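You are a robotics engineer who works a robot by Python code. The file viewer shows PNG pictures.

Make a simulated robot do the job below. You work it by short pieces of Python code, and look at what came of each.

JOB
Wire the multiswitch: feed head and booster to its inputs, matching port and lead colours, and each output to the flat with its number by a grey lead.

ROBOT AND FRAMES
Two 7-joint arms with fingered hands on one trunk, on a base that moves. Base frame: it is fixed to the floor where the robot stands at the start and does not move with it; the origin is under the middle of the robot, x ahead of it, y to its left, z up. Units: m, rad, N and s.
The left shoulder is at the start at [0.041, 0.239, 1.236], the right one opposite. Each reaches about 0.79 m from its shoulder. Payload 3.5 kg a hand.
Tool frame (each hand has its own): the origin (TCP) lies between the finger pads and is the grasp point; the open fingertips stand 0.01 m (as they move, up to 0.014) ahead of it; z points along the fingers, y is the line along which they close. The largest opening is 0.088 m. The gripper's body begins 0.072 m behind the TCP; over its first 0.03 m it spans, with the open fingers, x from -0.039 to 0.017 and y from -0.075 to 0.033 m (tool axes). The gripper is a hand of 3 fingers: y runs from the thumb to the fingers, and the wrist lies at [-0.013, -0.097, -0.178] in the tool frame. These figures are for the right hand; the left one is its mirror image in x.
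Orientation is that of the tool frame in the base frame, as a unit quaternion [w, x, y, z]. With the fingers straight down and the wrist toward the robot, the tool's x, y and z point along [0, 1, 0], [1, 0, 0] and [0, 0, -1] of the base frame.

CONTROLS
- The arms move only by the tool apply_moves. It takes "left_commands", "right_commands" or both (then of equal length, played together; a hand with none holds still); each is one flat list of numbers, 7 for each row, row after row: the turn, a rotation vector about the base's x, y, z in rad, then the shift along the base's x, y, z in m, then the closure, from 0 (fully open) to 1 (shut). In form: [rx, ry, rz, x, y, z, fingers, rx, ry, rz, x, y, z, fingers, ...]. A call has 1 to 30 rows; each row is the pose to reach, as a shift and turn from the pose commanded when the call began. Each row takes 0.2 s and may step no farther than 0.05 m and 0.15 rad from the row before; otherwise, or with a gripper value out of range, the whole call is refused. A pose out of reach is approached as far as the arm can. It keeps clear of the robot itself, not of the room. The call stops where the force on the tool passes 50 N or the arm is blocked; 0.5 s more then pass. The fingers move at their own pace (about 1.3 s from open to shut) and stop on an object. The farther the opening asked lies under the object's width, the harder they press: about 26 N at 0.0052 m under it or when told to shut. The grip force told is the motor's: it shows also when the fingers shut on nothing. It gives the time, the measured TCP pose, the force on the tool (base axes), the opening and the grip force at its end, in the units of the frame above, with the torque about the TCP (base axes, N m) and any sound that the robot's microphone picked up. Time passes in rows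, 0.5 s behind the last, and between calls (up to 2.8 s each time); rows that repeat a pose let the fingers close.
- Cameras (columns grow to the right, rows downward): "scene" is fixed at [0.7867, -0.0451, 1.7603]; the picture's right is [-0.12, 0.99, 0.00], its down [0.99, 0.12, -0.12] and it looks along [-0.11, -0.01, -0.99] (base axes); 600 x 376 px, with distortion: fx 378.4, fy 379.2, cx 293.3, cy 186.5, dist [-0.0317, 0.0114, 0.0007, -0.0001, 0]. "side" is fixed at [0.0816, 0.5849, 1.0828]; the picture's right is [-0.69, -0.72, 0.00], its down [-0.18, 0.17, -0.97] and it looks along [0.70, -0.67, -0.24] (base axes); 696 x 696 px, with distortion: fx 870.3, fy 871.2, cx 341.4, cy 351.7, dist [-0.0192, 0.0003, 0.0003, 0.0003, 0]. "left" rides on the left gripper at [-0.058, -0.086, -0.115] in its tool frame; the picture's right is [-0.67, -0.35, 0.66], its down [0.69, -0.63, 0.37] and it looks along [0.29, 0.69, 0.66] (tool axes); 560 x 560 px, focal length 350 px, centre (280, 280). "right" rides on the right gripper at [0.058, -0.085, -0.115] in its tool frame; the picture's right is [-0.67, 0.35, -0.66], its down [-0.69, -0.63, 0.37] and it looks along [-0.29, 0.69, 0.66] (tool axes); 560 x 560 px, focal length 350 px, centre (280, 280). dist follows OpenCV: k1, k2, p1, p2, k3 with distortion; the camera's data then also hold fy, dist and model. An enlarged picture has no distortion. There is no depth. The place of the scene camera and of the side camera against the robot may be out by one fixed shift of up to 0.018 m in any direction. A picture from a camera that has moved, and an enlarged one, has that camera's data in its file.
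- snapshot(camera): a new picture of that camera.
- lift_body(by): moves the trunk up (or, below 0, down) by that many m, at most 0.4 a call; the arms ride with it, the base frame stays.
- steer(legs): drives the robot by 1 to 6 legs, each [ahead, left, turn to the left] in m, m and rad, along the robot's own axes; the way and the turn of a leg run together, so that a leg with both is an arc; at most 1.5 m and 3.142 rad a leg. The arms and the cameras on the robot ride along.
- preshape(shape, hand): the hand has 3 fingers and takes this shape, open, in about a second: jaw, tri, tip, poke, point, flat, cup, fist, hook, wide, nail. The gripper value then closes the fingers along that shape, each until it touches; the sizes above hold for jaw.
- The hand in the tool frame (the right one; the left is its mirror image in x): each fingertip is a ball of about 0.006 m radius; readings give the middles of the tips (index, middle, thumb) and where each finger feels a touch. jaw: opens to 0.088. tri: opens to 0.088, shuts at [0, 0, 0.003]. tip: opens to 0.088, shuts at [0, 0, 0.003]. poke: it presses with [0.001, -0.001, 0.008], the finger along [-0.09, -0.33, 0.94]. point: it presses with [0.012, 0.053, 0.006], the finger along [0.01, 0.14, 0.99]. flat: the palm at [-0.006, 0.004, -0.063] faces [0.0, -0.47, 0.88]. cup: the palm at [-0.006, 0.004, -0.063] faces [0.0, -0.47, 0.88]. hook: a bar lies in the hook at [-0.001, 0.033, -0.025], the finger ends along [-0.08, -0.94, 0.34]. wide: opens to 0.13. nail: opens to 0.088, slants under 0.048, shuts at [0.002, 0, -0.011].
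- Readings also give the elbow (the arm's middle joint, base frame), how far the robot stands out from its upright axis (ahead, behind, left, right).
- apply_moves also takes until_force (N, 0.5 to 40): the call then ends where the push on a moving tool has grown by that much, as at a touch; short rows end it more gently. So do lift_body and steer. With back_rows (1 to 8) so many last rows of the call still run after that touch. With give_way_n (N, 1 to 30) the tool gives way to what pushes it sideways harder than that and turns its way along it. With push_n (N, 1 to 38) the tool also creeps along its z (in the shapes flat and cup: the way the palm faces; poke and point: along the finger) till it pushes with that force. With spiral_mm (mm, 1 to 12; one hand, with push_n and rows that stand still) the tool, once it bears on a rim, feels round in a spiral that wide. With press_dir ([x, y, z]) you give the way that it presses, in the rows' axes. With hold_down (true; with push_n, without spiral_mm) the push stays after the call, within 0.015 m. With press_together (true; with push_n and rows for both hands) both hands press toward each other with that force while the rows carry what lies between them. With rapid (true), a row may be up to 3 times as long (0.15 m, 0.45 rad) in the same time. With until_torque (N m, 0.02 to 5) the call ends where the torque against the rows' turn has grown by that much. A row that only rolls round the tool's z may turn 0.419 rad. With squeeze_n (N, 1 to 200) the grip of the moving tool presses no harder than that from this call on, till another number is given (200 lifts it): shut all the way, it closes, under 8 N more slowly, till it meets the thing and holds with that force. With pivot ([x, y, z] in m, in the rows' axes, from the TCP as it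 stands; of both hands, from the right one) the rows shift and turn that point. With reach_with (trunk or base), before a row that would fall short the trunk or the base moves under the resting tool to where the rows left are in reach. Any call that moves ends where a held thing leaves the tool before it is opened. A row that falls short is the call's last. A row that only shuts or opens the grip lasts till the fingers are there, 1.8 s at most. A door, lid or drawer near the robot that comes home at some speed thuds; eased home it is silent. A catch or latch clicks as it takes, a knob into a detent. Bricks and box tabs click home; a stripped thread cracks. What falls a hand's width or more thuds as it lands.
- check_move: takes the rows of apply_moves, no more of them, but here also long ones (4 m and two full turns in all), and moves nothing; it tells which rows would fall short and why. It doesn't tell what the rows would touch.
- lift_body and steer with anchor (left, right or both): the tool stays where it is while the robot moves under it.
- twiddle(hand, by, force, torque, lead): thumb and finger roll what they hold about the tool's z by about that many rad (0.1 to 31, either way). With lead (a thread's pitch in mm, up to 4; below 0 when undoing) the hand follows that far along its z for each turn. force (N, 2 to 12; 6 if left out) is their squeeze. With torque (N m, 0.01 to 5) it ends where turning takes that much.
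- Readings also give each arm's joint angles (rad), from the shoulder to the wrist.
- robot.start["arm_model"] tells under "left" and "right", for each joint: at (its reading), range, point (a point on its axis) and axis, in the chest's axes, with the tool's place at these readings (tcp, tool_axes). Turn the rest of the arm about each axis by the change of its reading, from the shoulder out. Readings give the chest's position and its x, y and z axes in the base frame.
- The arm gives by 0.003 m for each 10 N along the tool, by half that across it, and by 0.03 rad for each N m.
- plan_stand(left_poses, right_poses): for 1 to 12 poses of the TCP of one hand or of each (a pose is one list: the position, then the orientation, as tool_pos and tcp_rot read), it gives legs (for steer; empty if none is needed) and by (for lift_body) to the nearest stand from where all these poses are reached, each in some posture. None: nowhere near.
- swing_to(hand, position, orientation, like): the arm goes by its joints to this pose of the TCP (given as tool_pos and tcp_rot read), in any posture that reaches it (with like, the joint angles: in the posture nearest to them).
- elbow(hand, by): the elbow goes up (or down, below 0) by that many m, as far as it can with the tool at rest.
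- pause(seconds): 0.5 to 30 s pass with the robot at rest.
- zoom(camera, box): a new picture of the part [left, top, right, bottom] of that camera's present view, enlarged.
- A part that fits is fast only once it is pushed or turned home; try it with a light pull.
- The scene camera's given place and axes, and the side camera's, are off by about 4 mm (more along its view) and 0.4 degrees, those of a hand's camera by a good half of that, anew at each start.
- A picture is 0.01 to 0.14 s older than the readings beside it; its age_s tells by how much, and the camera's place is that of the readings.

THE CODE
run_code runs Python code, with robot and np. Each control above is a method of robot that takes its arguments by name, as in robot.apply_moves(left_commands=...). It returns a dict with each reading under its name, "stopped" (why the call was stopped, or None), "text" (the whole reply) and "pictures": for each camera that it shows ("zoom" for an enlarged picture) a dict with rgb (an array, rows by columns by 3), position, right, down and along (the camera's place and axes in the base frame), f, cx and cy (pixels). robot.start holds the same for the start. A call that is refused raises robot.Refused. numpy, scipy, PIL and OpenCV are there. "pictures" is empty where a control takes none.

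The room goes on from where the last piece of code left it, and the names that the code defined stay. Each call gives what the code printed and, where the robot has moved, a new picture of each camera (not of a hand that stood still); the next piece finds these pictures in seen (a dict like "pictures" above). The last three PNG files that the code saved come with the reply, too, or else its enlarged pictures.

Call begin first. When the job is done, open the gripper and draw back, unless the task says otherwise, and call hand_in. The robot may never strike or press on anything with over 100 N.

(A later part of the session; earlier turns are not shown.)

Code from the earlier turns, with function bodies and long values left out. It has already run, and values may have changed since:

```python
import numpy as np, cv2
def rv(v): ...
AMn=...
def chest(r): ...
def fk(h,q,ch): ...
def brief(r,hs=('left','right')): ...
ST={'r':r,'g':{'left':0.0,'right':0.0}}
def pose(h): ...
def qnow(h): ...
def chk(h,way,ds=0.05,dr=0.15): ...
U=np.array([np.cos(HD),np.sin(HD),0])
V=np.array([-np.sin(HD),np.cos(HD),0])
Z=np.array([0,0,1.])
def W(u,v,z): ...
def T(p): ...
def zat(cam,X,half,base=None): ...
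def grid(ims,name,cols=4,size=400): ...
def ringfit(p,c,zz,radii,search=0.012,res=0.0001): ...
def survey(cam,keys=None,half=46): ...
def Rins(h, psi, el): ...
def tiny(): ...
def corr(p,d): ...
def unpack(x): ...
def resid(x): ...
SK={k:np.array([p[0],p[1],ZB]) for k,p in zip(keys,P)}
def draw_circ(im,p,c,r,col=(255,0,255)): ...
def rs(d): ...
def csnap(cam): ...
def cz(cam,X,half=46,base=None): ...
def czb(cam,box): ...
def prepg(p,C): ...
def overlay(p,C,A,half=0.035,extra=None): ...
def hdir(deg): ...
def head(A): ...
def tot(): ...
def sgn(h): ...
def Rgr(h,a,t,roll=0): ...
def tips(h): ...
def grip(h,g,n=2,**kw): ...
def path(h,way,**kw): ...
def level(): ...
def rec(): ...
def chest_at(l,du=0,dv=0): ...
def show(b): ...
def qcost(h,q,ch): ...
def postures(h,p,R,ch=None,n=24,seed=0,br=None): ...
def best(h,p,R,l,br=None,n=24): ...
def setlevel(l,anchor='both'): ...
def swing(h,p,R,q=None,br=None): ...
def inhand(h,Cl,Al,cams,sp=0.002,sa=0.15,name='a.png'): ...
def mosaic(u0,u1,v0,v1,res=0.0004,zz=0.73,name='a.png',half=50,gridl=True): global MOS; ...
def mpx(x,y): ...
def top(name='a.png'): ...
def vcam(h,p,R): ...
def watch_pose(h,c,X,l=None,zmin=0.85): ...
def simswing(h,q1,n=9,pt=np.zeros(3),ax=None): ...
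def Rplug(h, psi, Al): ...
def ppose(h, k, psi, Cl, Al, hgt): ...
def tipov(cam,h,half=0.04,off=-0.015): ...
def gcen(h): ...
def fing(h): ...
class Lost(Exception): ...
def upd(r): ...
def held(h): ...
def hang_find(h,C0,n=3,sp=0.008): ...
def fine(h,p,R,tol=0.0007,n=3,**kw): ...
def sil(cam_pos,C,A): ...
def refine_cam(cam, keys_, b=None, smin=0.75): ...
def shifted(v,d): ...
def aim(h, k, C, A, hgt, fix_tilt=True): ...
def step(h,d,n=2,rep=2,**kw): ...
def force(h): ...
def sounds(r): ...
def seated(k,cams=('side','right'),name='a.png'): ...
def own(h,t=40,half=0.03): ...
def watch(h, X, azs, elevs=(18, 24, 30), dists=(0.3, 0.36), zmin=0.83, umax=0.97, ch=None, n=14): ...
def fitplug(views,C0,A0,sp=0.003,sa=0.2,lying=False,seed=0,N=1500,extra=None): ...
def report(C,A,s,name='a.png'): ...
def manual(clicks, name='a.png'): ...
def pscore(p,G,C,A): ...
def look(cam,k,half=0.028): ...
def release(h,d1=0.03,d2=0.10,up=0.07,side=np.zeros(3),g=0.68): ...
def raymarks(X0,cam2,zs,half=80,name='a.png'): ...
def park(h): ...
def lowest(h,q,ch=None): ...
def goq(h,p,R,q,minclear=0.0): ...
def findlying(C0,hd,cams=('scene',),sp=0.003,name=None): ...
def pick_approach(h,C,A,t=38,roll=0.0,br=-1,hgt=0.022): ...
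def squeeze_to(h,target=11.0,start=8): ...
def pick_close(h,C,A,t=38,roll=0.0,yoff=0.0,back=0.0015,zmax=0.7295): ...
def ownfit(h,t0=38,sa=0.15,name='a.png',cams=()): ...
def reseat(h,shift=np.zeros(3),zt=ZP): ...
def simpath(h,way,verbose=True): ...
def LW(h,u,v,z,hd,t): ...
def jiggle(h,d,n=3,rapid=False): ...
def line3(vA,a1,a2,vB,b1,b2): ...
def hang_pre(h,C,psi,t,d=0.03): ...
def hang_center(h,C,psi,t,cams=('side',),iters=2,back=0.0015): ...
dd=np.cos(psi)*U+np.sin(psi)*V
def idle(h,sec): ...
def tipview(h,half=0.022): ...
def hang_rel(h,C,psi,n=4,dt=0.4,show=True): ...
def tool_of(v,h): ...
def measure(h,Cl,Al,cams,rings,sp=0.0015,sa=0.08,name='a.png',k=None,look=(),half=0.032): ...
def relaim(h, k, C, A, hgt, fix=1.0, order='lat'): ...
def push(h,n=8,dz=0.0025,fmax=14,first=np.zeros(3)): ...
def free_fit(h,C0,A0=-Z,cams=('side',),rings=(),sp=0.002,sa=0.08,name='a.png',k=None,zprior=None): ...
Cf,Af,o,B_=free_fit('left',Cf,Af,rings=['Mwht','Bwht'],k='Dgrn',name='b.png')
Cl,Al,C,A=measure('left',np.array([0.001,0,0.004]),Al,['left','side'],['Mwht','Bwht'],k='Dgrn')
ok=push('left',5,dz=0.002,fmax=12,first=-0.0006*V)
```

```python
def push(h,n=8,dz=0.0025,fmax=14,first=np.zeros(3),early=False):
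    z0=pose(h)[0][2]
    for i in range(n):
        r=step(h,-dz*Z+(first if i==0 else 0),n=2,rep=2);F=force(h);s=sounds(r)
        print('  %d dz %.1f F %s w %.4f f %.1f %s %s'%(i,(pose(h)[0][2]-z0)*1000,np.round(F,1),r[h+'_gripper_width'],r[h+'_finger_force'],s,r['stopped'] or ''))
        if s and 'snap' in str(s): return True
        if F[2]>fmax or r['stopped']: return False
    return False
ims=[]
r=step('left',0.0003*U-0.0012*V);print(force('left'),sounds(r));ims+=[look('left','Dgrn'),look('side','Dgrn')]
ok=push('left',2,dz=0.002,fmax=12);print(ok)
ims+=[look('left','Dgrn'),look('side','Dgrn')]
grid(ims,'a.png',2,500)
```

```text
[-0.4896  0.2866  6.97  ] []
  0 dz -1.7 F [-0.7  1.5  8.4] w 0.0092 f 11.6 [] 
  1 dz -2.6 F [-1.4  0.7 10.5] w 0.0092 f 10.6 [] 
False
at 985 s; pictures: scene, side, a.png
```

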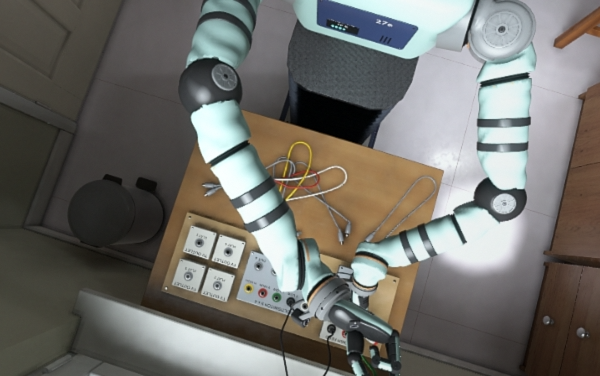

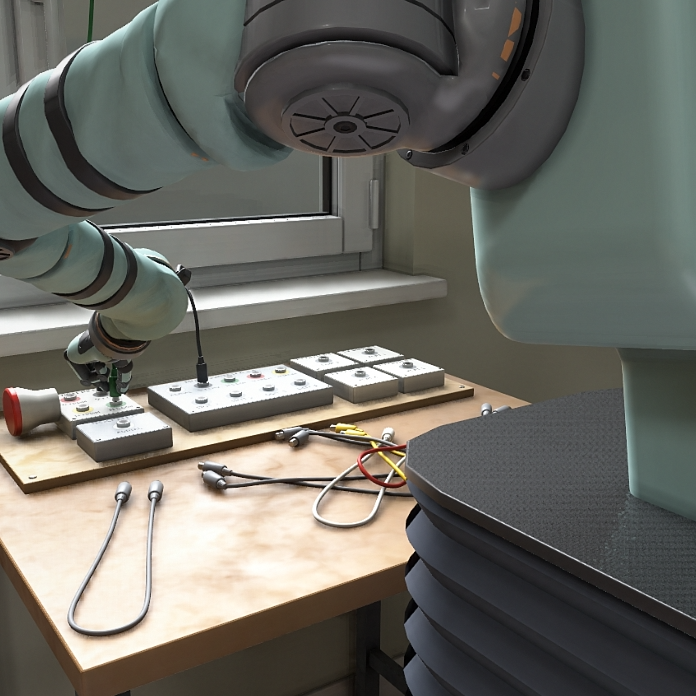

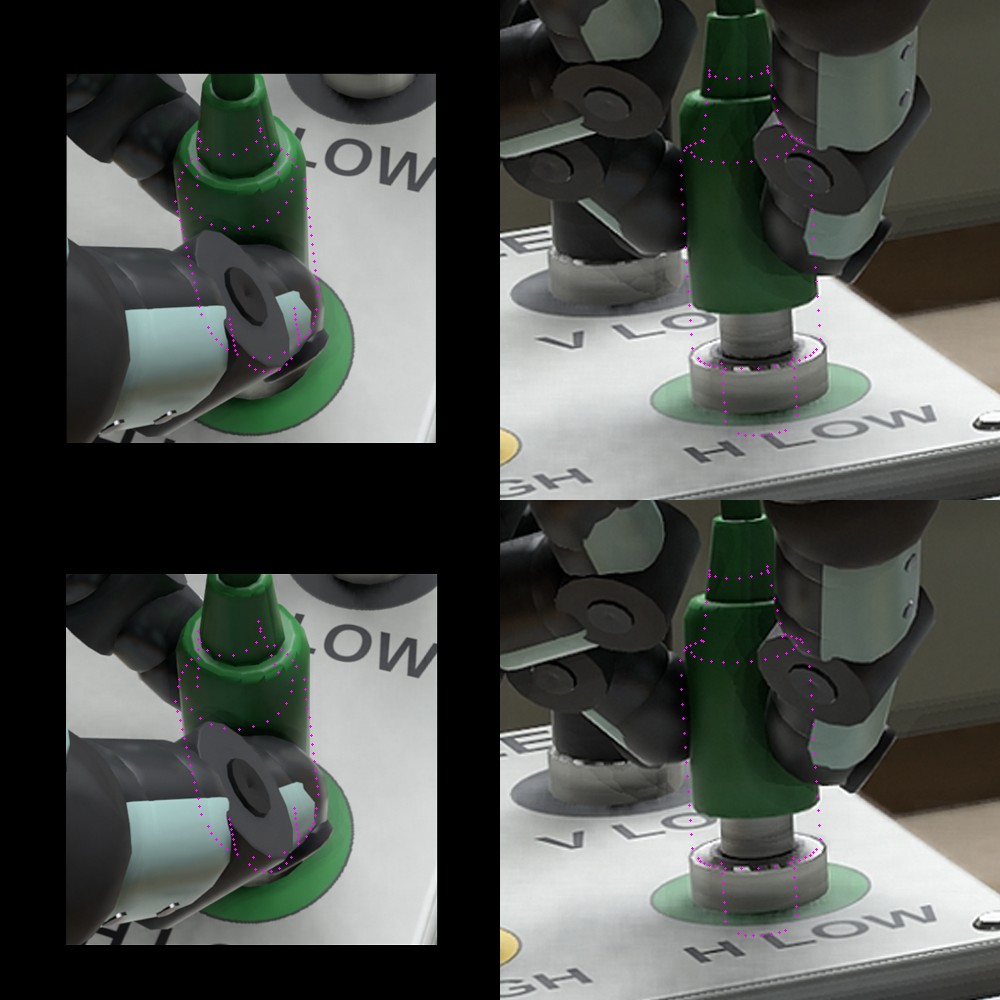

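```python
Cl,Al,C,A=measure('left',np.array([-0.001,0,0.004]),Al,['left','side'],['Mwht','Bwht'],k='Dgrn',sa=0.1);fing('left')
```

```text
left shift [-0.  -0.6  0.2] ['Mwht']
  Cl [-0.0023 -0.0004  0.003 ] Al [ 0.6604 -0.0753  0.7472] tilt 48.5 axis [-0.1195  0.0382 -0.9921] [0.75, 0.5]
  tip - socket (mm) [-2.4  0.3 -3.2]
  rel. to GC: outward 1.7 mm, toward pin -1.5 mm
  t 985.3 w 0.0092 f 10.6 tips [[-0.0023, 0.0102, 0.0034], [-0.0016, -0.0105, 0.002]] touch [[-0.0019, 0.0066, 0.0043], None, [-0.0017, -0.0068, 0.003]] F [-1.24, 0.93, 10.51]
at 985 s; pictures: a.png
```

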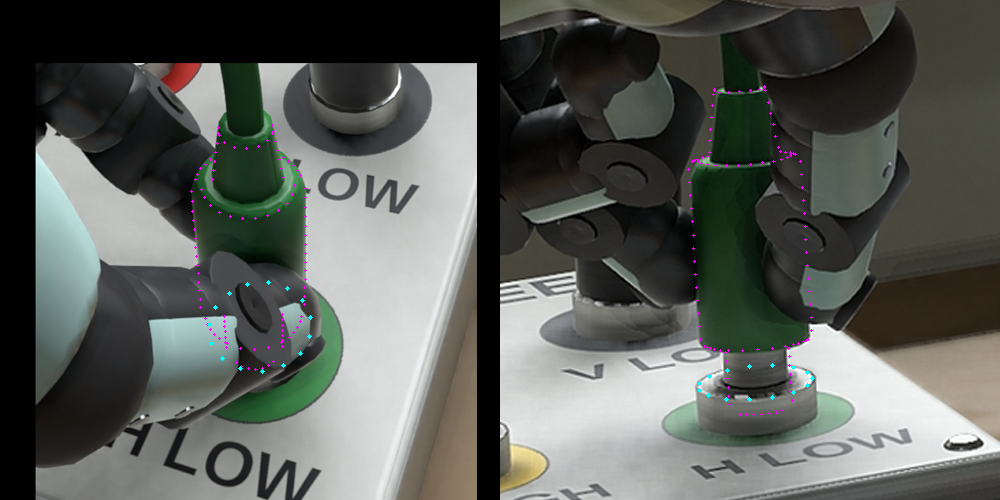

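```python
r=step('left',-0.0018*U+0.0005*V+0.001*Z,n=3);print(force('left'),sounds(r))
Cl,Al,C,A=measure('left',Cl,Al,['left','side'],['Mwht','Bwht'],k='Dgrn',sa=0.1);fing('left')
```

```text
[0.5518 0.8736 7.78  ] []
  left shift [ 0.9 -1.4  0.9] ['Mwht']
  Cl [-0.0025 -0.0001  0.0029] Al [ 0.6305 -0.0336  0.7755] tilt 50.9 axis [-0.0622  0.0397 -0.9973] [0.77, 0.53]
  tip - socket (mm) [-1.4  0.3 -4. ]
  rel. to GC: outward 1.9 mm, toward pin -1.7 mm
  t 986.4 w 0.0092 f 10.6 tips [[-0.0023, 0.0102, 0.0034], [-0.0011, -0.0092, 0.0025]] touch [[-0.0022, 0.0065, 0.0045], None, [-0.0019, -0.0058, 0.0022]] F [0.7, 0.76, 7.78]
at 986 s; pictures: scene, side, a.png
```

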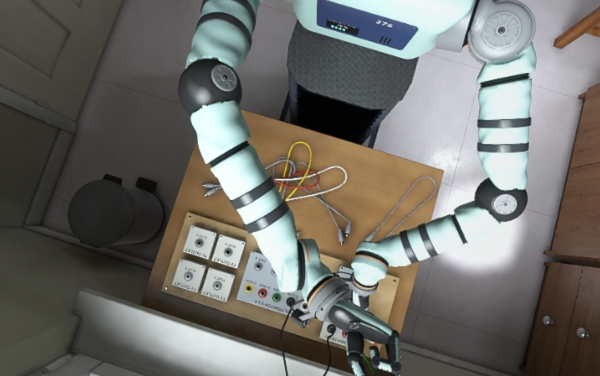

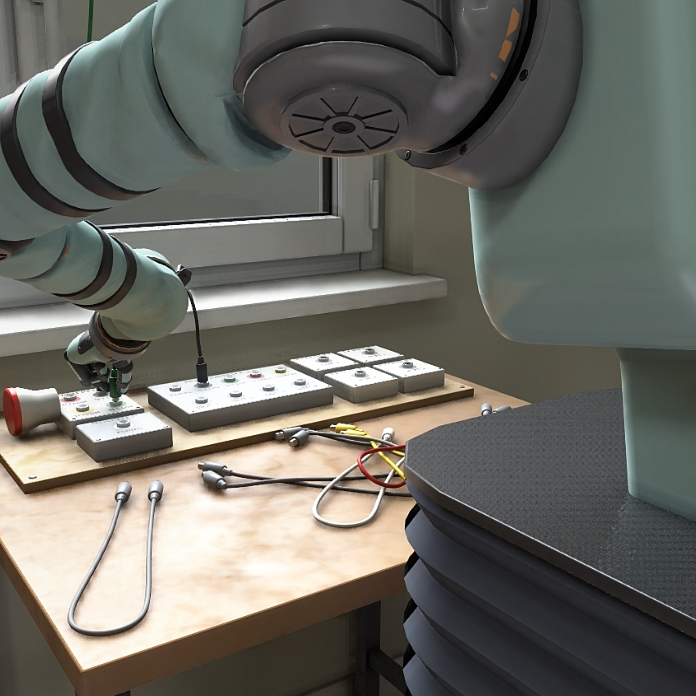

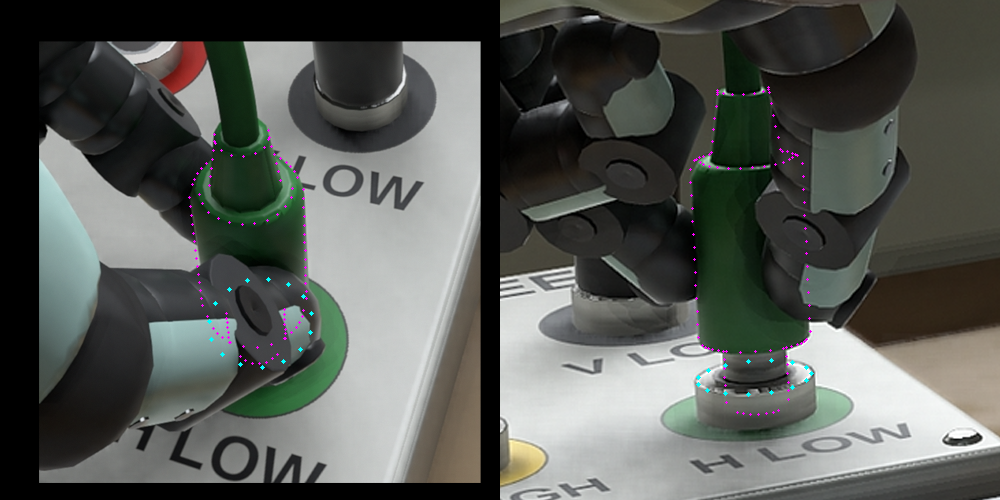

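```python
def push(h,n=8,dz=0.002,fmax=14,first=np.zeros(3),k=0.0005):
    z0=pose(h)[0][2];lat=np.array(first,float)
    for i in range(n):
        r=step(h,-dz*Z+lat,n=2,rep=2);F=np.array(force(h));s=sounds(r)
        print('  %d dz %.1f F %s w %.4f f %.1f %s %s'%(i,(pose(h)[0][2]-z0)*1000,np.round(F,1),r[h+'_gripper_width'],r[h+'_finger_force'],s,r['stopped'] or ''))
        if s and 'snap' in str(s): return True
        if F[2]>fmax or r['stopped']: return False
        lat=np.clip(k*(F[0]*U+F[1]*V),-0.0008,0.0008)
    return False
ok=push('left',4,dz=0.0018,fmax=13,first=0.0006*V-0.0003*U);print(ok)
grid([look('left','Dgrn'),look('side','Dgrn')],'a.png',2,500)
```

```text
  0 dz -0.4 F [0.7 0.9 8.7] w 0.0092 f 11.2 [] 
  1 dz -2.8 F [-0.8  0.4 12.1] w 0.0096 f 11.1 [] 
  2 dz -6.6 F [-0.6  0.5  8.4] w 0.0087 f 10.5 ['heard: snap'] 
True
at 990 s; pictures: scene, left, side, a.png
```

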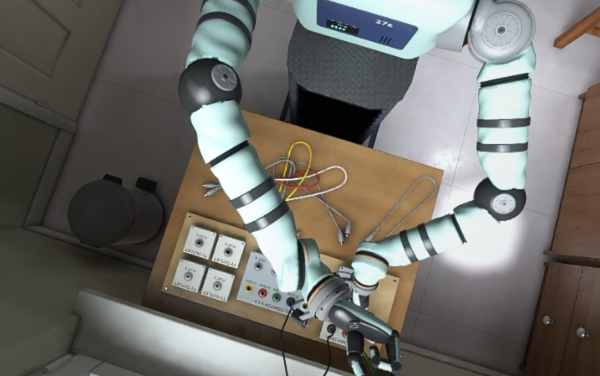

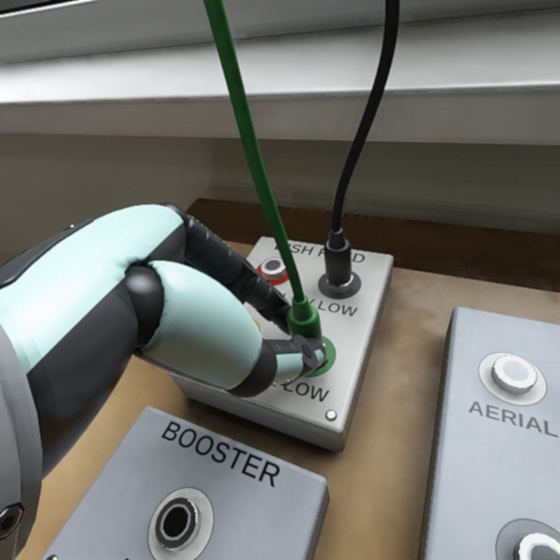

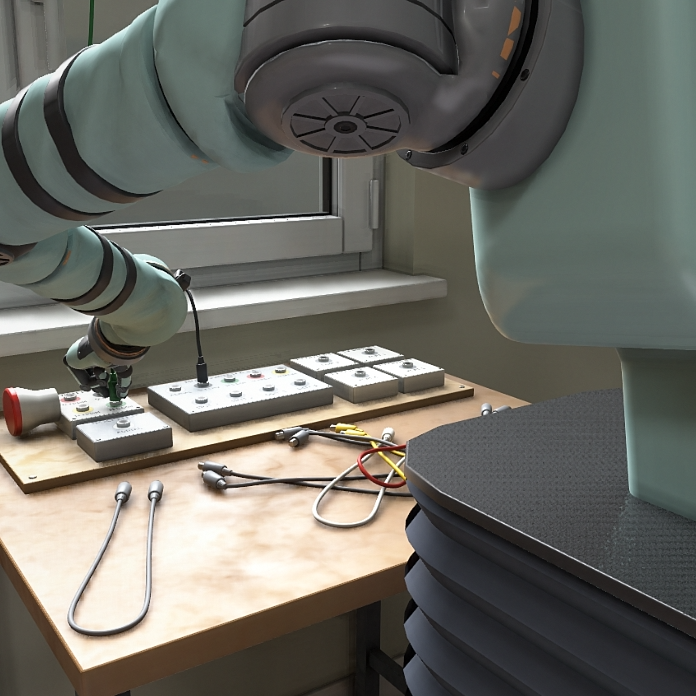

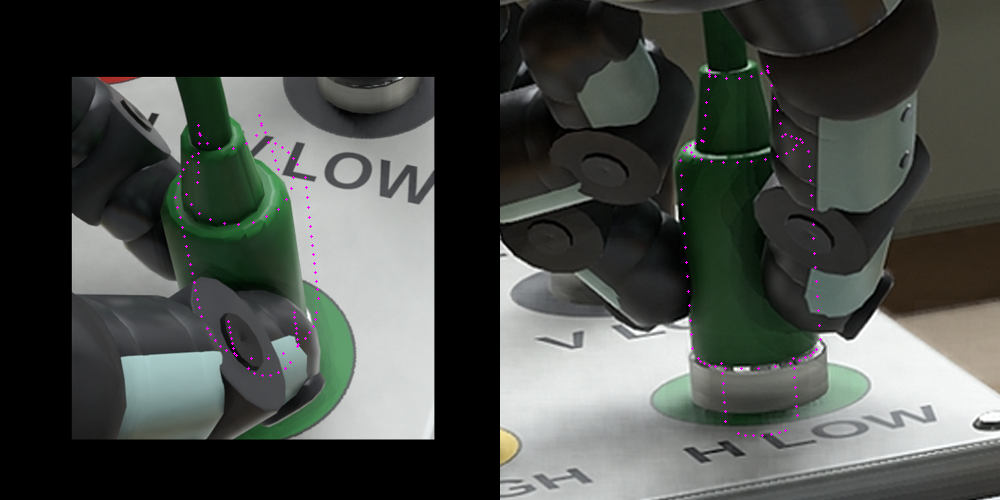

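```python
step('left',0.004*Z,rep=1);ST['g']['left']=0.66;ST['r']=robot.apply_moves(left_commands=[0,0,0,0,0,0,0.66]*4)
p,R=pose('left')
r=path('left',[(p+0.035*Z-0.004*dd,R),(p+0.07*Z+0.008*dd,R)],ds=0.012);print(force('left'),sounds(r))
seated('Dgrn',('side','left'),name='a.png')
def Rroll(h,psi,el,roll):
    R=Rins(h,psi,el);return rv(R[:,2]*roll)@R
p,R=pose('right');print(np.round(R-Rroll('right',np.radians(20),np.radians(-35),np.pi),2))
for sg in (1,-1):
    Rm=Rroll('right',0.6,-0.3,sg*np.pi/2);print(sg,'tail dir',np.round(T(Rm@np.array([0.75,0,-0.66])),2))
    way=[(W(0.91,0.08,1.16),Rroll('right',0.5,-0.5,sg*np.pi)),(W(0.91,0.06,1.14),Rroll('right',0.6,-0.3,sg*2.2)),(W(0.91,0.05,1.12),Rroll('right',0.7,-0.1,sg*1.3)),(W(0.92,0.05,1.08),Rroll('right',0.8,0.2,sg*0.4)),(W(0.93,0.06,0.98),Rroll('right',0.9,0.55,0)),(W(0.953,0.10,0.83),Rroll('right',1.0,0.7,0))]
    print(chk('right',way)['text'][:300])
```

```text
[ 0.2064 -0.5722  0.5   ] []
Dgrn offset from seated (mm) [-2.3  1.1  1.3] [ 0.0274 -0.0281 -0.9992] [0.63, 0.38]
[[ 0. -0. -0.]
 [-0. -0.  0.]
 [ 0. -0.  0.]]
1 tail dir [-0.1  -0.98 -0.2 ]
every row is in reach
right fingertips at the last pose, as now bent (base frame): [[0.964, -0.077, 0.827], [0.924, -0.102, 0.856], [0.947, -0.064, 0.829]]
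-1 tail dir [-0.94  0.26 -0.2 ]
right hand would fall short: row 3, 5 (row 3: joint 7 at its end (1 is at the shoulder); short by 0.017 m and 0.75 rad; another posture of the arm reaches the last pose; with reach_with the robot looks for a place from which the rows are in reach)
right fingertips at the last pose, as now bent (base
at 994 s; pictures: scene, left, side, a.png
```

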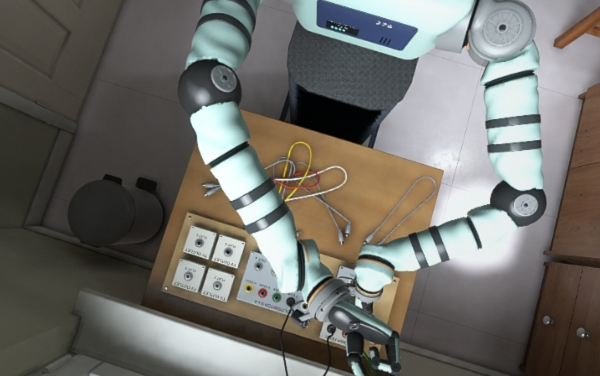

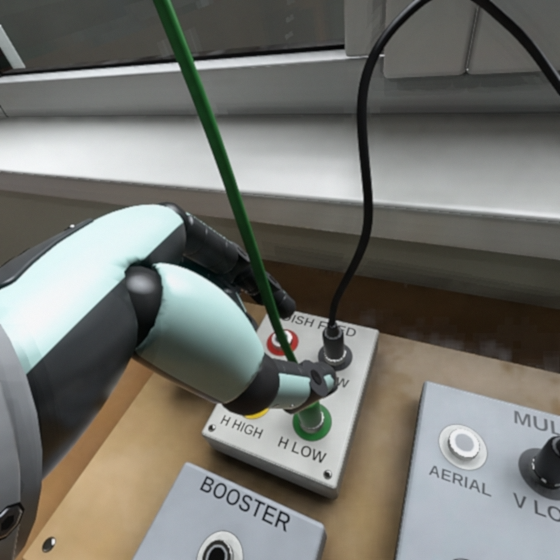

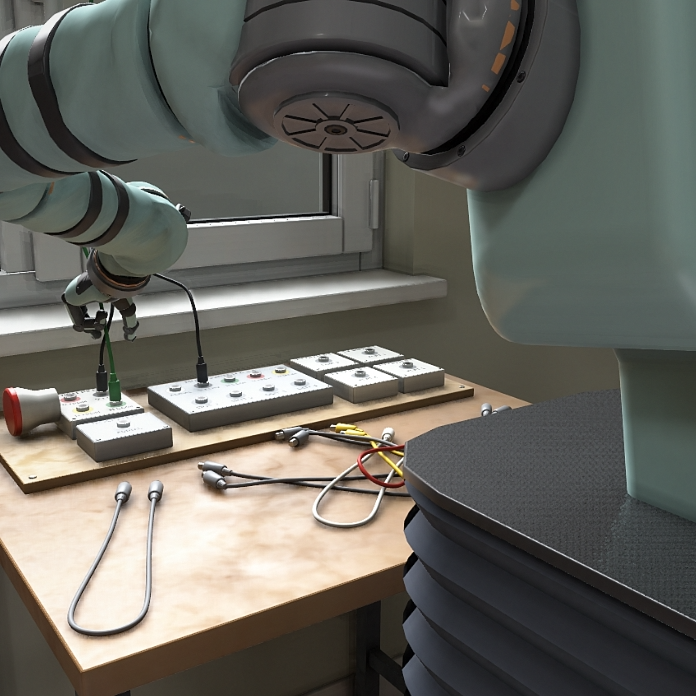

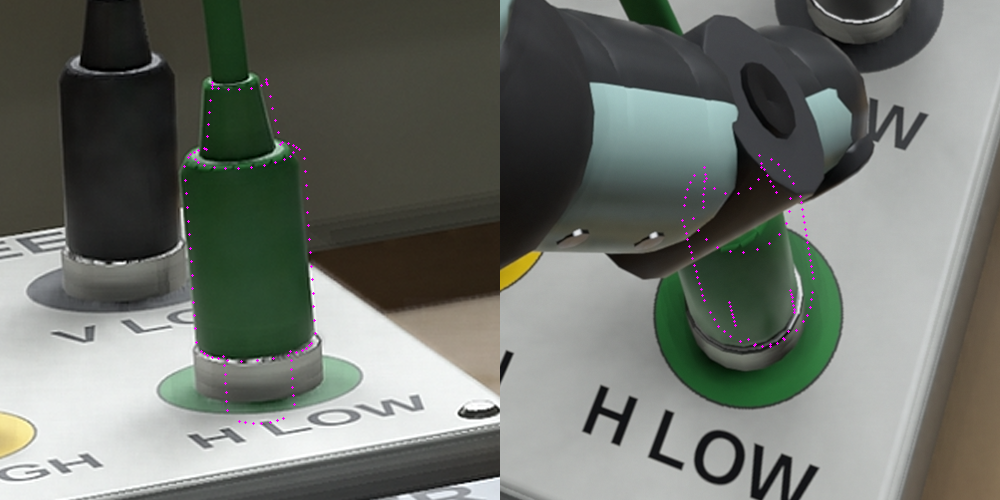

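```python
p,R=pose('left')
step('left',0.010*dd)
grip('left',0.95,5,squeeze_n=2);fing('left')
r=path('left',[(W(0.952,0.255,0.90),Rins('left',-0.7,np.radians(40))),(W(0.958,0.25,0.955),Rins('left',-0.5,np.radians(18)))],ds=0.012,dr=0.08);print(force('left'))
way=[(W(0.91,0.13,1.19),Rroll('right',0.7,-0.55,np.pi)),(W(0.90,0.06,1.13),Rroll('right',1.0,-0.45,np.pi*0.95))]
simpath('right',way)
r=path('right',way,ds=0.012,dr=0.06);fing('right');brief(r,('right',))
```

```text
t 997.1 w 0.0025 f 0.0 tips [[-0.001, 0.0075, 0.0045], [-0.0006, -0.0098, 0.0028]] touch None F [0.09, -0.12, 0.12]
[-0.072   0.3935  0.4   ]
   [0.91 0.13 1.19] [ 1.94  0.71 -1.98  1.13 -1.44 -1.33  2.4 ] err 0.0 clear 0.263 elbow [ 0.62 -0.19  1.2 ]
   [0.9  0.06 1.13] [ 1.81  0.73 -2.02  0.87 -1.65 -1.74  2.85] err 0.0001 clear 0.223 elbow [ 0.62 -0.2   1.17]
  t 1005.1 w 0.0085 f 8.4 tips [[-0.0002, 0.0101, 0.004], [-0.0013, -0.011, 0.0015]] touch [[-0.0007, 0.0071, 0.0035], None, [0.0002, -0.007, 0.0016]] F [0.7, 0.9, -0.8]
stopped: None | base [0.259, 0.0597, -0.177] chest [0.2868, 0.0577, 1.1191] out [0.732, 0.242, 0.418, 0.393]
  right [0.8961, -0.1039, 1.1307] [0.802, -0.245, 0.47, 0.277] F [0.7, 0.9, -0.8] w 0.0085 8.4 elbow [0.5668, -0.3196, 1.1722] q [1.826, 0.75, -2.016, 0.915, -1.653, -1.721, 2.82]
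at 1005 s; pictures: scene, right, left, side
```

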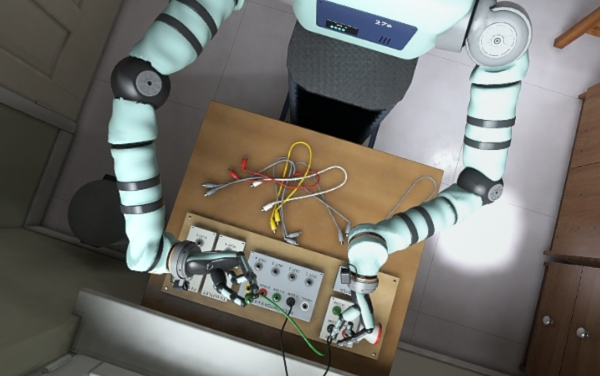

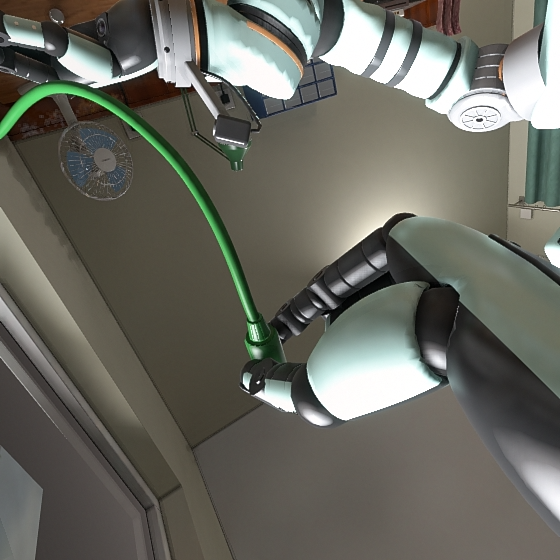

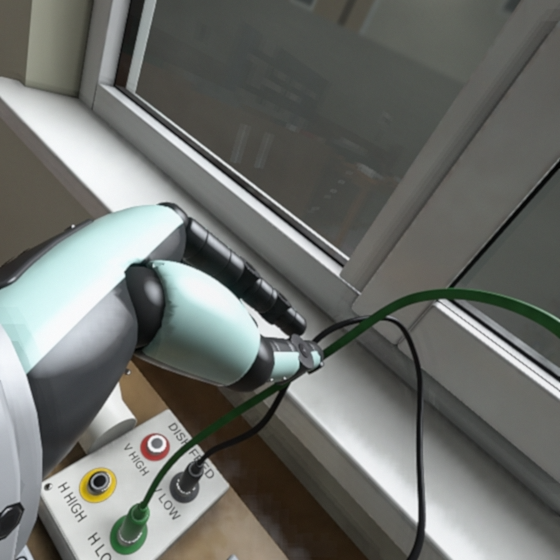

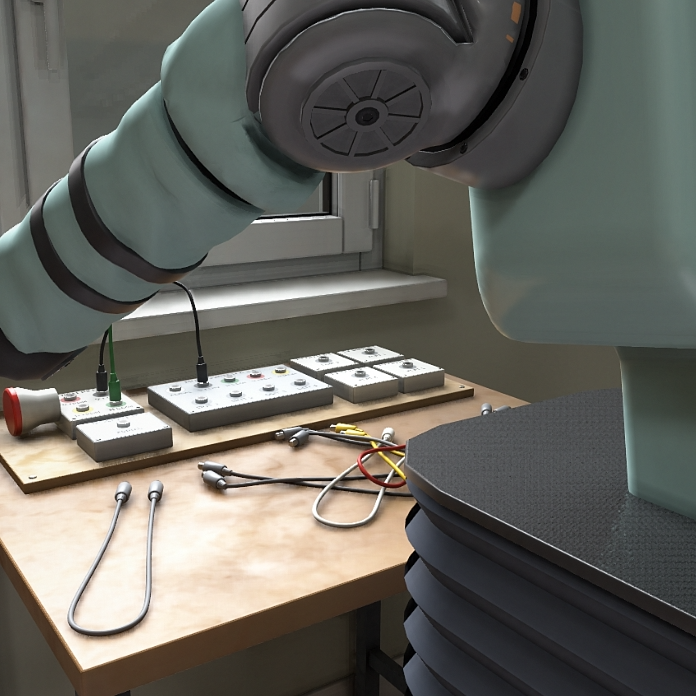

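```python
way=[(W(0.90,0.05,1.11),Rroll('right',0.95,-0.3,2.2)),(W(0.905,0.04,1.09),Rroll('right',0.9,-0.1,1.3)),(W(0.92,0.04,1.06),Rroll('right',0.85,0.2,0.4)),(W(0.935,0.05,1.0),Rroll('right',0.85,0.5,0))]
simpath('right',way)
r=path('right',way,ds=0.012,dr=0.07);fing('right');brief(r,('right',))
```

```text
[0.9  0.05 1.11] [ 2.19  0.87 -2.39  1.35 -1.87 -1.04  1.94] err 0.0 clear 0.289 elbow [ 0.58 -0.22  1.27]
   [0.9  0.04 1.09] [ 2.14  1.05 -2.01  1.7  -2.02  0.18  0.57] err 0.0 clear 0.283 elbow [ 0.56 -0.27  1.27]
   [0.92 0.04 1.06] [ 2.09  0.91 -1.97  1.74 -2.83  0.86  0.24] err 0.0097 clear 0.256 elbow [ 0.59 -0.23  1.26]
   [0.94 0.05 1.  ] [ 2.34  0.6  -2.5   1.6  -2.83  0.71  0.31] err 0.0452 clear 0.217 elbow [ 0.59 -0.14  1.3 ]
off by 0.0646 0.576
  t 1015.3 w 0.0084 f 9.0 tips [[-0.0002, 0.0101, 0.004], [0.0018, -0.0113, 0.0019]] touch [[0.0012, 0.0069, 0.0031], None, [0.0006, -0.0074, 0.0017]] F [0.5, -0.1, 0.0]
stopped: None | base [0.259, 0.0597, -0.177] chest [0.2875, 0.0571, 1.1183] out [0.731, 0.242, 0.418, 0.432]
  right [0.9105, -0.1232, 1.0618] [-0.354, 0.763, 0.077, 0.535] F [0.5, -0.1, 0.0] w 0.0084 9.0 elbow [0.5332, -0.3518, 1.237] q [2.002, 0.962, -1.841, 1.777, -2.859, 0.901, 0.213]
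at 1015 s; pictures: scene, right, side
```

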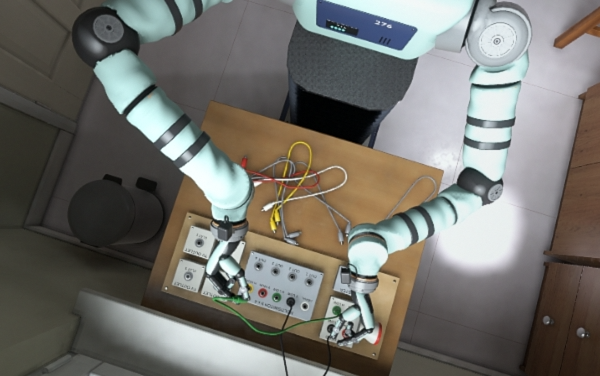

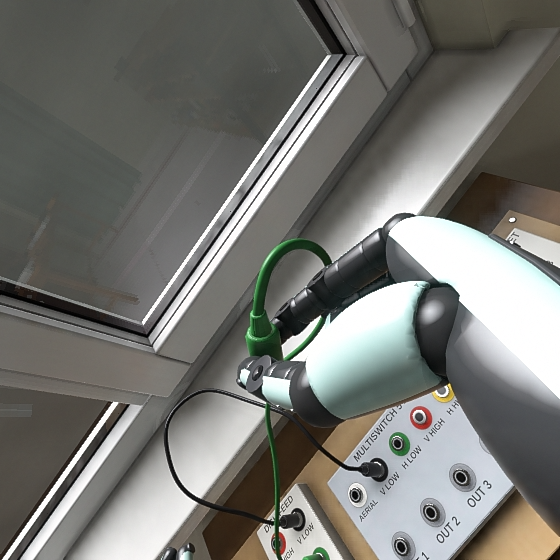

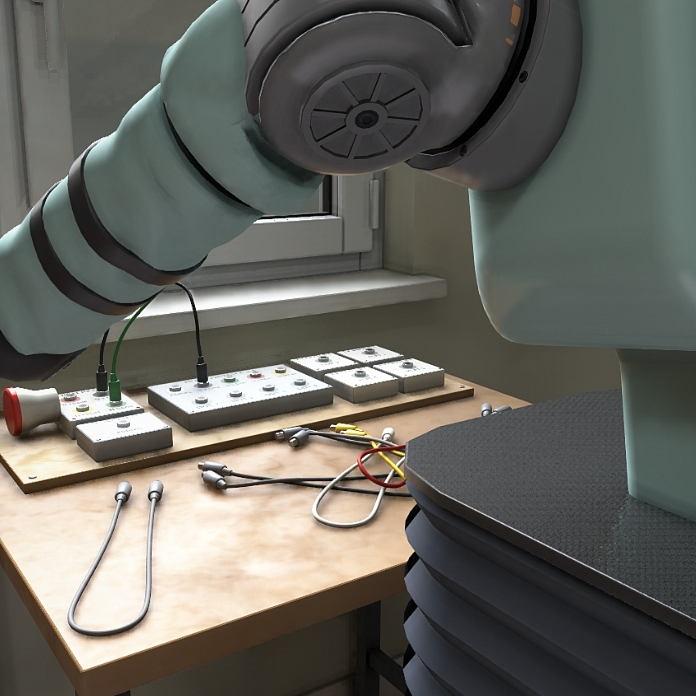

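```python
print(AMn['right'].keys() if hasattr(AMn['right'],'keys') else AMn['right'])
Atail=np.r_[SK['Dgrn'][:2],0.794]
def simq(h,q1,anchor=None,q0=None,n=9,Al=None):
    q0=qnow(h) if q0 is None else q0;ch=chest(ST['r']);Al=np.array([sgn(h)*0.75,0,0.66]) if Al is None else Al
    for t in np.linspace(0,1,n):
        q=q0+(q1-q0)*t;p,R,P,A_=fk(h,q,ch)
        print('  %.2f'%t,np.round(T(p),2),'fingers',np.round(T(R[:,2]),2),'tail',np.round(T(-R@Al),2),'dist %.3f'%(np.linalg.norm(p-anchor) if anchor is not None else 0),'clear %.2f'%lowest(h,q,ch))
pt,Rt=W(0.92,0.06,1.0),Rins('right',0.9,0.55)
ps=postures('right',pt,Rt,br=-1)
for b_ in ps[:6]: print(show(b_))
simq('right',ps[0][1],Atail)
ps2=postures('right',np.r_[SK['Mgrn'][:2],0.775],Rins('right',1.0,0.7),br=1)
for b_ in ps2[:4]: print(show(b_))
```

```text
dict_keys(['at', 'rng', 'pt', 'ax', 'tcp', 'R'])
0.00 q=[ 1.03  0.44 -0.51  1.67  0.57 -1.41  2.31] elbow=[ 0.57 -0.2   0.96]
0.01 q=[ 0.98  0.33 -0.38  1.66  0.52 -1.44  2.18] elbow=[ 0.56 -0.17  0.93]
0.04 q=[ 0.94  0.16 -0.22  1.66  0.43 -1.45  1.99] elbow=[ 0.55 -0.13  0.91]
0.05 q=[ 1.14  0.6  -0.72  1.67  0.64 -1.36  2.51] elbow=[ 0.59 -0.23  1.  ]
0.06 q=[ 0.93  0.13 -0.19  1.66  0.41 -1.45  1.96] elbow=[ 0.55 -0.12  0.91]
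0.08 q=[ 0.93  0.11 -0.16  1.66  0.4  -1.45  1.93] elbow=[ 0.55 -0.12  0.91]
  0.00 [0.92 0.04 1.07] fingers [ 0.64  0.75 -0.17] tail [-0.08 -0.63  0.77] dist 0.353 clear 0.26
  0.12 [0.87 0.12 1.03] fingers [ 0.55  0.83 -0.02] tail [ 0.21 -0.92  0.32] dist 0.288 clear 0.23
  0.25 [0.83 0.19 1.05] fingers [0.58 0.8  0.16] tail [ 0.22 -0.92 -0.31] dist 0.287 clear 0.24
  0.38 [0.8  0.23 1.09] fingers [0.7  0.67 0.23] tail [-0.09 -0.62 -0.78] dist 0.330 clear 0.24
  0.50 [0.81 0.23 1.14] fingers [0.83 0.53 0.14] tail [-0.55 -0.16 -0.82] dist 0.372 clear 0.29
  0.62 [0.85 0.2  1.17] fingers [ 0.89  0.46 -0.07] tail [-0.89  0.23 -0.39] dist 0.389 clear 0.26
  0.75 [0.9  0.14 1.15] fingers [ 0.83  0.47 -0.29] tail [-0.9   0.35  0.25] dist 0.375 clear 0.22
  0.88 [0.93 0.09 1.08] fingers [ 0.7   0.55 -0.46] tail [-0.58  0.19  0.79] dist 0.336 clear 0.18
  1.00 [0.92 0.06 1.  ] fingers [ 0.53  0.67 -0.52] tail [-0.11 -0.13  0.98] dist 0.292 clear 0.15
1.46 q=[ 0.9  -0.04 -0.18  0.93  2.8   0.69 -1.86] elbow=[ 0.53 -0.08  0.9 ]
1.46 q=[ 0.9  -0.04 -0.18  0.93  2.8   0.69 -1.86] elbow=[ 0.53 -0.07  0.9 ]
1.47 q=[ 0.92  0.03 -0.31  0.93  2.83  0.71 -1.74] elbow=[ 0.54 -0.09  0.9 ]
1.47 q=[ 0.92  0.02 -0.31  0.93  2.83  0.71 -1.74] elbow=[ 0.54 -0.09  0.9 ]
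at 1015 s; pictures: none, as the robot has not moved
```

```python
print(AMn['right']['rng'])
way1=[(W(0.905,0.04,1.09),Rroll('right',0.8,-0.1,1.3)),(W(0.90,0.05,1.11),Rroll('right',0.6,-0.25,2.2)),(W(0.90,0.07,1.12),Rroll('right',0.3,-0.25,3.1))]
way2=[(W(0.90,0.07,1.12),Rroll('right',0.2,0.0,-2.3)),(W(0.905,0.07,1.09),Rroll('right',0.4,0.25,-1.4)),(W(0.915,0.07,1.05),Rroll('right',0.65,0.45,-0.6)),(W(0.93,0.07,0.99),Rroll('right',0.85,0.6,0))]
simpath('right',way1+way2)
print(chk('right',way1+way2)['text'][:400])
```

```text
[[-1.1519  2.9671]
 [-0.4014  2.5656]
 [-2.5656  2.5656]
 [ 0.0349  2.5133]
 [-2.8623  2.8623]
 [-2.8623  2.8623]
 [-3.002   3.002 ]]
   [0.9  0.04 1.09] [ 1.85  1.09 -1.58  1.75 -2.26  0.57  0.47] err 0.0 clear 0.283 elbow [ 0.57 -0.29  1.21]
   [0.9  0.05 1.11] [ 1.59  1.09 -1.27  1.68 -1.36  0.29  0.36] err 0.0 clear 0.295 elbow [ 0.57 -0.31  1.16]
   [0.9  0.07 1.12] [ 1.22  0.88 -0.87  1.68 -0.98 -0.01  0.56] err 0.0 clear 0.222 elbow [ 0.58 -0.29  1.05]
   [0.9  0.07 1.12] [ 0.96  0.54 -0.53  1.71 -0.72 -0.24  0.83] err 0.0 clear 0.143 elbow [ 0.56 -0.23  0.95]
   [0.9  0.07 1.09] [ 0.81  0.19 -0.3   1.73 -0.43 -0.48  1.12] err 0.0 clear 0.083 elbow [ 0.52 -0.14  0.89]
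   [0.92 0.07 1.05] [ 0.84 -0.09 -0.08  1.73 -0.03 -0.99  1.33] err 0.0 clear 0.083 elbow [ 0.51 -0.07  0.89]
   [0.93 0.07 0.99] [ 0.97 -0.29  0.2   1.58  0.07 -1.37  1.55] err 0.0 clear 0.113 elbow [ 0.52 -0.01  0.92]
right hand would fall short: row 4, 5 (row 4: joint 3, 7 at its end (1 is at the shoulder); short by 0.001 m and 0.506 rad; another posture of the arm reaches the last pose; with reach_with the robot looks for a place from which the rows are in reach)
right fingertips at the last pose, as now bent (base frame): [[0.935, -0.106, 0.988], [0.89, -0.126, 1.012], [0.921, -0.09, 0.99]]
at 1015 s; pictures: scene, side
```

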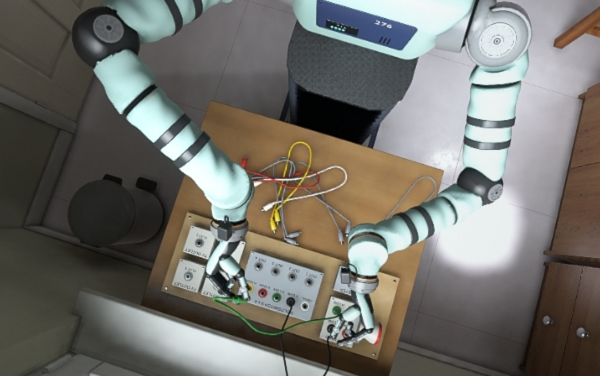

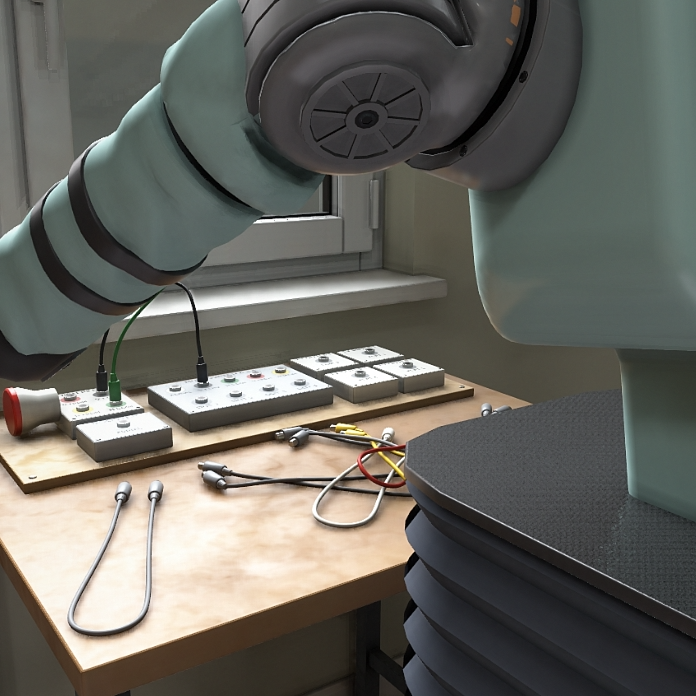

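```python
r=path('right',way1[:2],ds=0.012,dr=0.07);fing('right');brief(r,('right',))
r=upd(robot.elbow(hand='right',by=-0.22));fing('right');brief(r,('right',))
print(chk('right',way1[2:]+way2)['text'][:400]);simpath('right',way1[2:]+way2)
```

```text
t 1021.5 w 0.008 f 8.5 tips [[-0.0002, 0.0101, 0.004], [0.0006, -0.0103, 0.0012]] touch [[-0.0008, 0.0075, 0.0026], None, [-0.0006, -0.0066, 0.0022]] F [-0.2, -0.1, -0.4]
stopped: None | base [0.259, 0.0597, -0.177] chest [0.2869, 0.0565, 1.1201] out [0.731, 0.242, 0.418, 0.487]
  right [0.8926, -0.114, 1.1104] [0.763, -0.386, 0.476, -0.206] F [-0.2, -0.1, -0.4] w 0.008 8.5 elbow [0.5017, -0.4084, 1.1562] q [1.58, 1.101, -1.253, 1.691, -1.401, 0.297, 0.394]
  t 1023.3 w 0.0065 f 9.2 tips [[0.0008, 0.0088, 0.0037], [0.0004, -0.0096, 0.0019]] touch [[0.0011, 0.0069, 0.0035], None, [-0.0004, -0.0058, 0.0017]] F [0.6, -0.3, -0.3]
stopped: None | base [0.259, 0.0597, -0.177] chest [0.287, 0.0569, 1.1199] out [0.731, 0.242, 0.418, 0.342]
  right [0.8935, -0.1149, 1.11] [0.761, -0.386, 0.479, -0.205] F [0.6, -0.3, -0.3] w 0.0065 9.2 elbow [0.5305, -0.2726, 0.9487] q [1.026, 0.318, -0.005, 1.663, -2.527, 1.48, -0.148]
right hand would fall short: row 4, 5 (row 4: joint 5 at its end (1 is at the shoulder); short by 0.008 m and 0.855 rad; another posture of the arm reaches the last pose; with reach_with the robot looks for a place from which the rows are in reach)
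right fingertips at the last pose, as now bent (base frame): [[0.936, -0.103, 0.988], [0.891, -0.124, 1.013], [0.922, -0.089, 0.99]]
   [0.9  0.07 1.12] [ 0.95 -0.11  0.29  1.66 -2.46  1.26  0.26] err 0.0 clear 0.107 elbow [ 0.54 -0.06  0.91]
   [0.9  0.07 1.12] [ 0.9  -0.37  0.4   1.71 -2.34  0.9   0.93] err 0.0 clear 0.103 elbow [0.5  0.   0.91]
   [0.9  0.07 1.09] [ 0.79 -0.37  0.22  1.72 -2.75  0.45  2.39] err 0.0001 clear 0.086 elbow [ 0.48 -0.    0.89]
   [0.92 0.07 1.05] [ 0.83 -0.37  0.38  1.6  -2.83  0.61  2.97] err 0.0704 clear 0.09 elbow [ 0.48 -0.    0.9 ]
   [0.93 0.07 0.99] [ 1.01 -0.37  0.75  1.3  -2.83  0.79  2.97] err 0.134 clear 0.115 elbow [0.52 0.   0.92]
at 1023 s; pictures: scene, right, side
```

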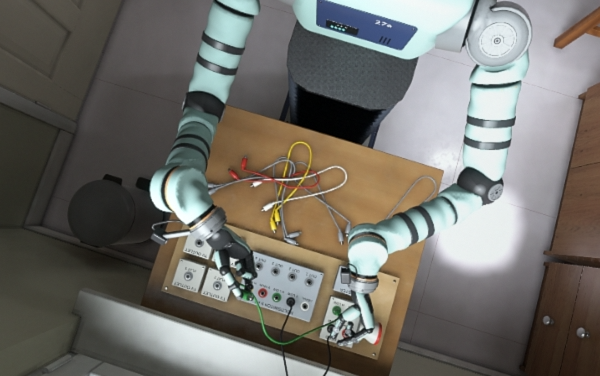

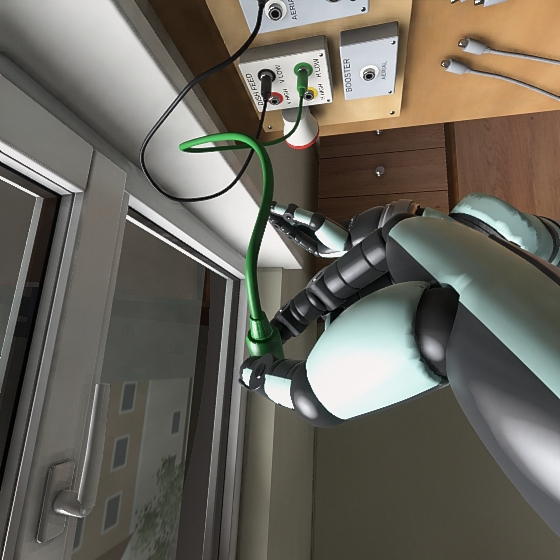

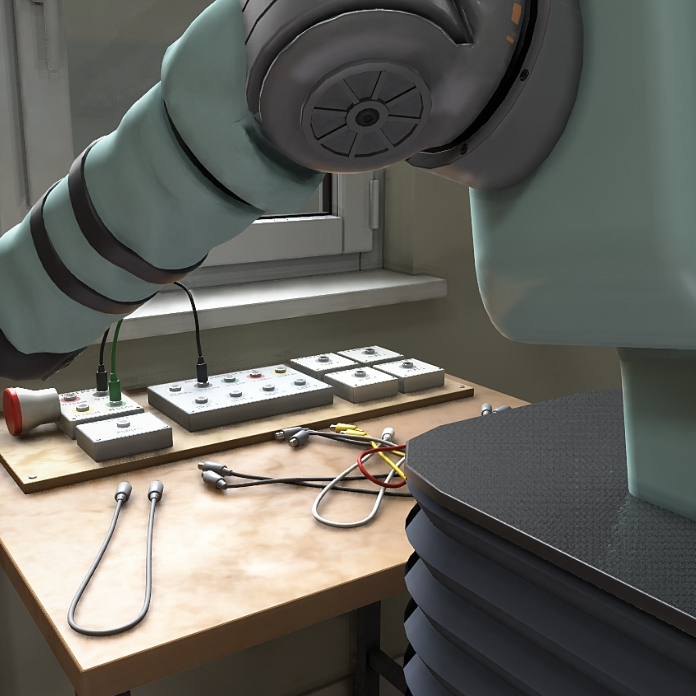

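```python
def posik(h,q,p,ch=None):
    ch=ch or chest(ST['r']);q=q.copy();rng=AMn[h]['rng']
    for it in range(30):
        pp,R,P,A_=fk(h,q,ch);e=p-pp
        if np.linalg.norm(e)<1e-4: break
        J=np.array([np.cross(A_[i],pp-P[i]) for i in range(4)]).T
        q[:4]+=J.T@np.linalg.solve(J@J.T+1e-4*np.eye(3),e*min(1,0.05/np.linalg.norm(e)));q=np.clip(q,rng[:,0]+0.03,rng[:,1]-0.03)
    return q
def qplan(h,q1,n=8,bulge=np.zeros(3),anchor=None,Al=None,verbose=True):
    q0=qnow(h);ch=chest(ST['r']);p0=fk(h,q0,ch)[0];p1=fk(h,q1,ch)[0];out=[];Al=np.array([sgn(h)*0.75,0,0.66]) if Al is None else Al
    for t in np.linspace(0,1,n+1)[1:]:
        q=posik(h,q0+(q1-q0)*t,p0+(p1-p0)*t+bulge*np.sin(np.pi*t),ch);p,R,P,A_=fk(h,q,ch);out.append((p,R,q))
        if verbose: print('  ',np.round(T(p),2),np.round(q,2),'fing',np.round(T(R[:,2]),1),'tail',np.round(T(-R@Al),1),'wrist',np.round(T(P[5]),2),'elb',np.round(T(P[3]),2),'d %.2f'%(np.linalg.norm(p-anchor) if anchor is not None else 0),'cl %.2f'%lowest(h,q,ch))
    return out
def qrun(h,plan,check=None):
    for p,R,q in plan:
        r=swing(h,p,R,q=q)
        if r['stopped']: return r
        if np.abs(qnow(h)-q).max()>0.35: print('posture differs',np.round(qnow(h),2),np.round(q,2));return r
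        if check: check()
    return r
pt,Rt=W(0.92,0.06,1.0),Rins('right',0.9,0.55)
qt=postures('right',pt,Rt,br=-1)[0][1]
plan=qplan('right',qt,10,bulge=0.04*Z-0.01*U,anchor=Atail)
```

```text
[0.9  0.05 1.11] [ 0.97  0.36 -0.05  1.65 -2.22  1.19  0.1 ] fing [0.8 0.5 0.3] tail [-0.2 -0.6 -0.8] wrist [ 0.77 -0.11  1.12] elb [ 0.56 -0.19  0.94] d 0.39 cl 0.13
   [0.9  0.05 1.11] [ 0.91  0.38 -0.11  1.63 -1.91  0.9   0.34] fing [0.9 0.4 0.3] tail [-0.3 -0.3 -0.9] wrist [ 0.77 -0.11  1.09] elb [ 0.55 -0.2   0.93] d 0.39 cl 0.12
   [0.9  0.05 1.11] [ 0.87  0.4  -0.18  1.63 -1.6   0.61  0.59] fing [0.9 0.3 0.2] tail [-0.5  0.  -0.9] wrist [ 0.77 -0.1   1.06] elb [ 0.54 -0.2   0.92] d 0.39 cl 0.12
   [0.9  0.05 1.11] [ 0.84  0.4  -0.25  1.64 -1.29  0.32  0.84] fing [0.9 0.3 0.1] tail [-0.7  0.2 -0.6] wrist [ 0.76 -0.08  1.04] elb [ 0.53 -0.21  0.91] d 0.38 cl 0.11
   [0.9  0.05 1.1 ] [ 0.82  0.4  -0.32  1.66 -0.98  0.04  1.08] fing [ 0.9  0.4 -0.1] tail [-0.9  0.4 -0.3] wrist [ 0.75 -0.06  1.03] elb [ 0.53 -0.21  0.91] d 0.37 cl 0.10
   [0.9  0.05 1.08] [ 0.82  0.41 -0.39  1.7  -0.67 -0.25  1.33] fing [ 0.9  0.4 -0.2] tail [-0.9  0.4  0.1] wrist [ 0.74 -0.05  1.02] elb [ 0.53 -0.21  0.91] d 0.36 cl 0.10
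   [0.9  0.06 1.07] [ 0.83  0.41 -0.43  1.74 -0.36 -0.54  1.58] fing [ 0.8  0.5 -0.3] tail [-0.8  0.3  0.5] wrist [ 0.73 -0.03  1.03] elb [ 0.53 -0.21  0.91] d 0.35 cl 0.10
   [0.91 0.06 1.05] [ 0.87  0.43 -0.47  1.76 -0.05 -0.83  1.82] fing [ 0.7  0.6 -0.4] tail [-0.6  0.1  0.7] wrist [ 0.72 -0.02  1.04] elb [ 0.54 -0.21  0.92] d 0.33 cl 0.11
   [0.91 0.06 1.02] [ 0.94  0.44 -0.49  1.74  0.26 -1.12  2.07] fing [ 0.6  0.7 -0.4] tail [-0.4 -0.   0.9] wrist [ 0.73 -0.01  1.06] elb [ 0.55 -0.2   0.93] d 0.31 cl 0.13
   [0.92 0.06 1.  ] [ 1.03  0.44 -0.51  1.66  0.57 -1.41  2.31] fing [ 0.5  0.7 -0.5] tail [-0.1 -0.1  1. ] wrist [ 0.75 -0.    1.08] elb [ 0.57 -0.2   0.96] d 0.29 cl 0.15
at 1023 s; pictures: none, as the robot has not moved
```

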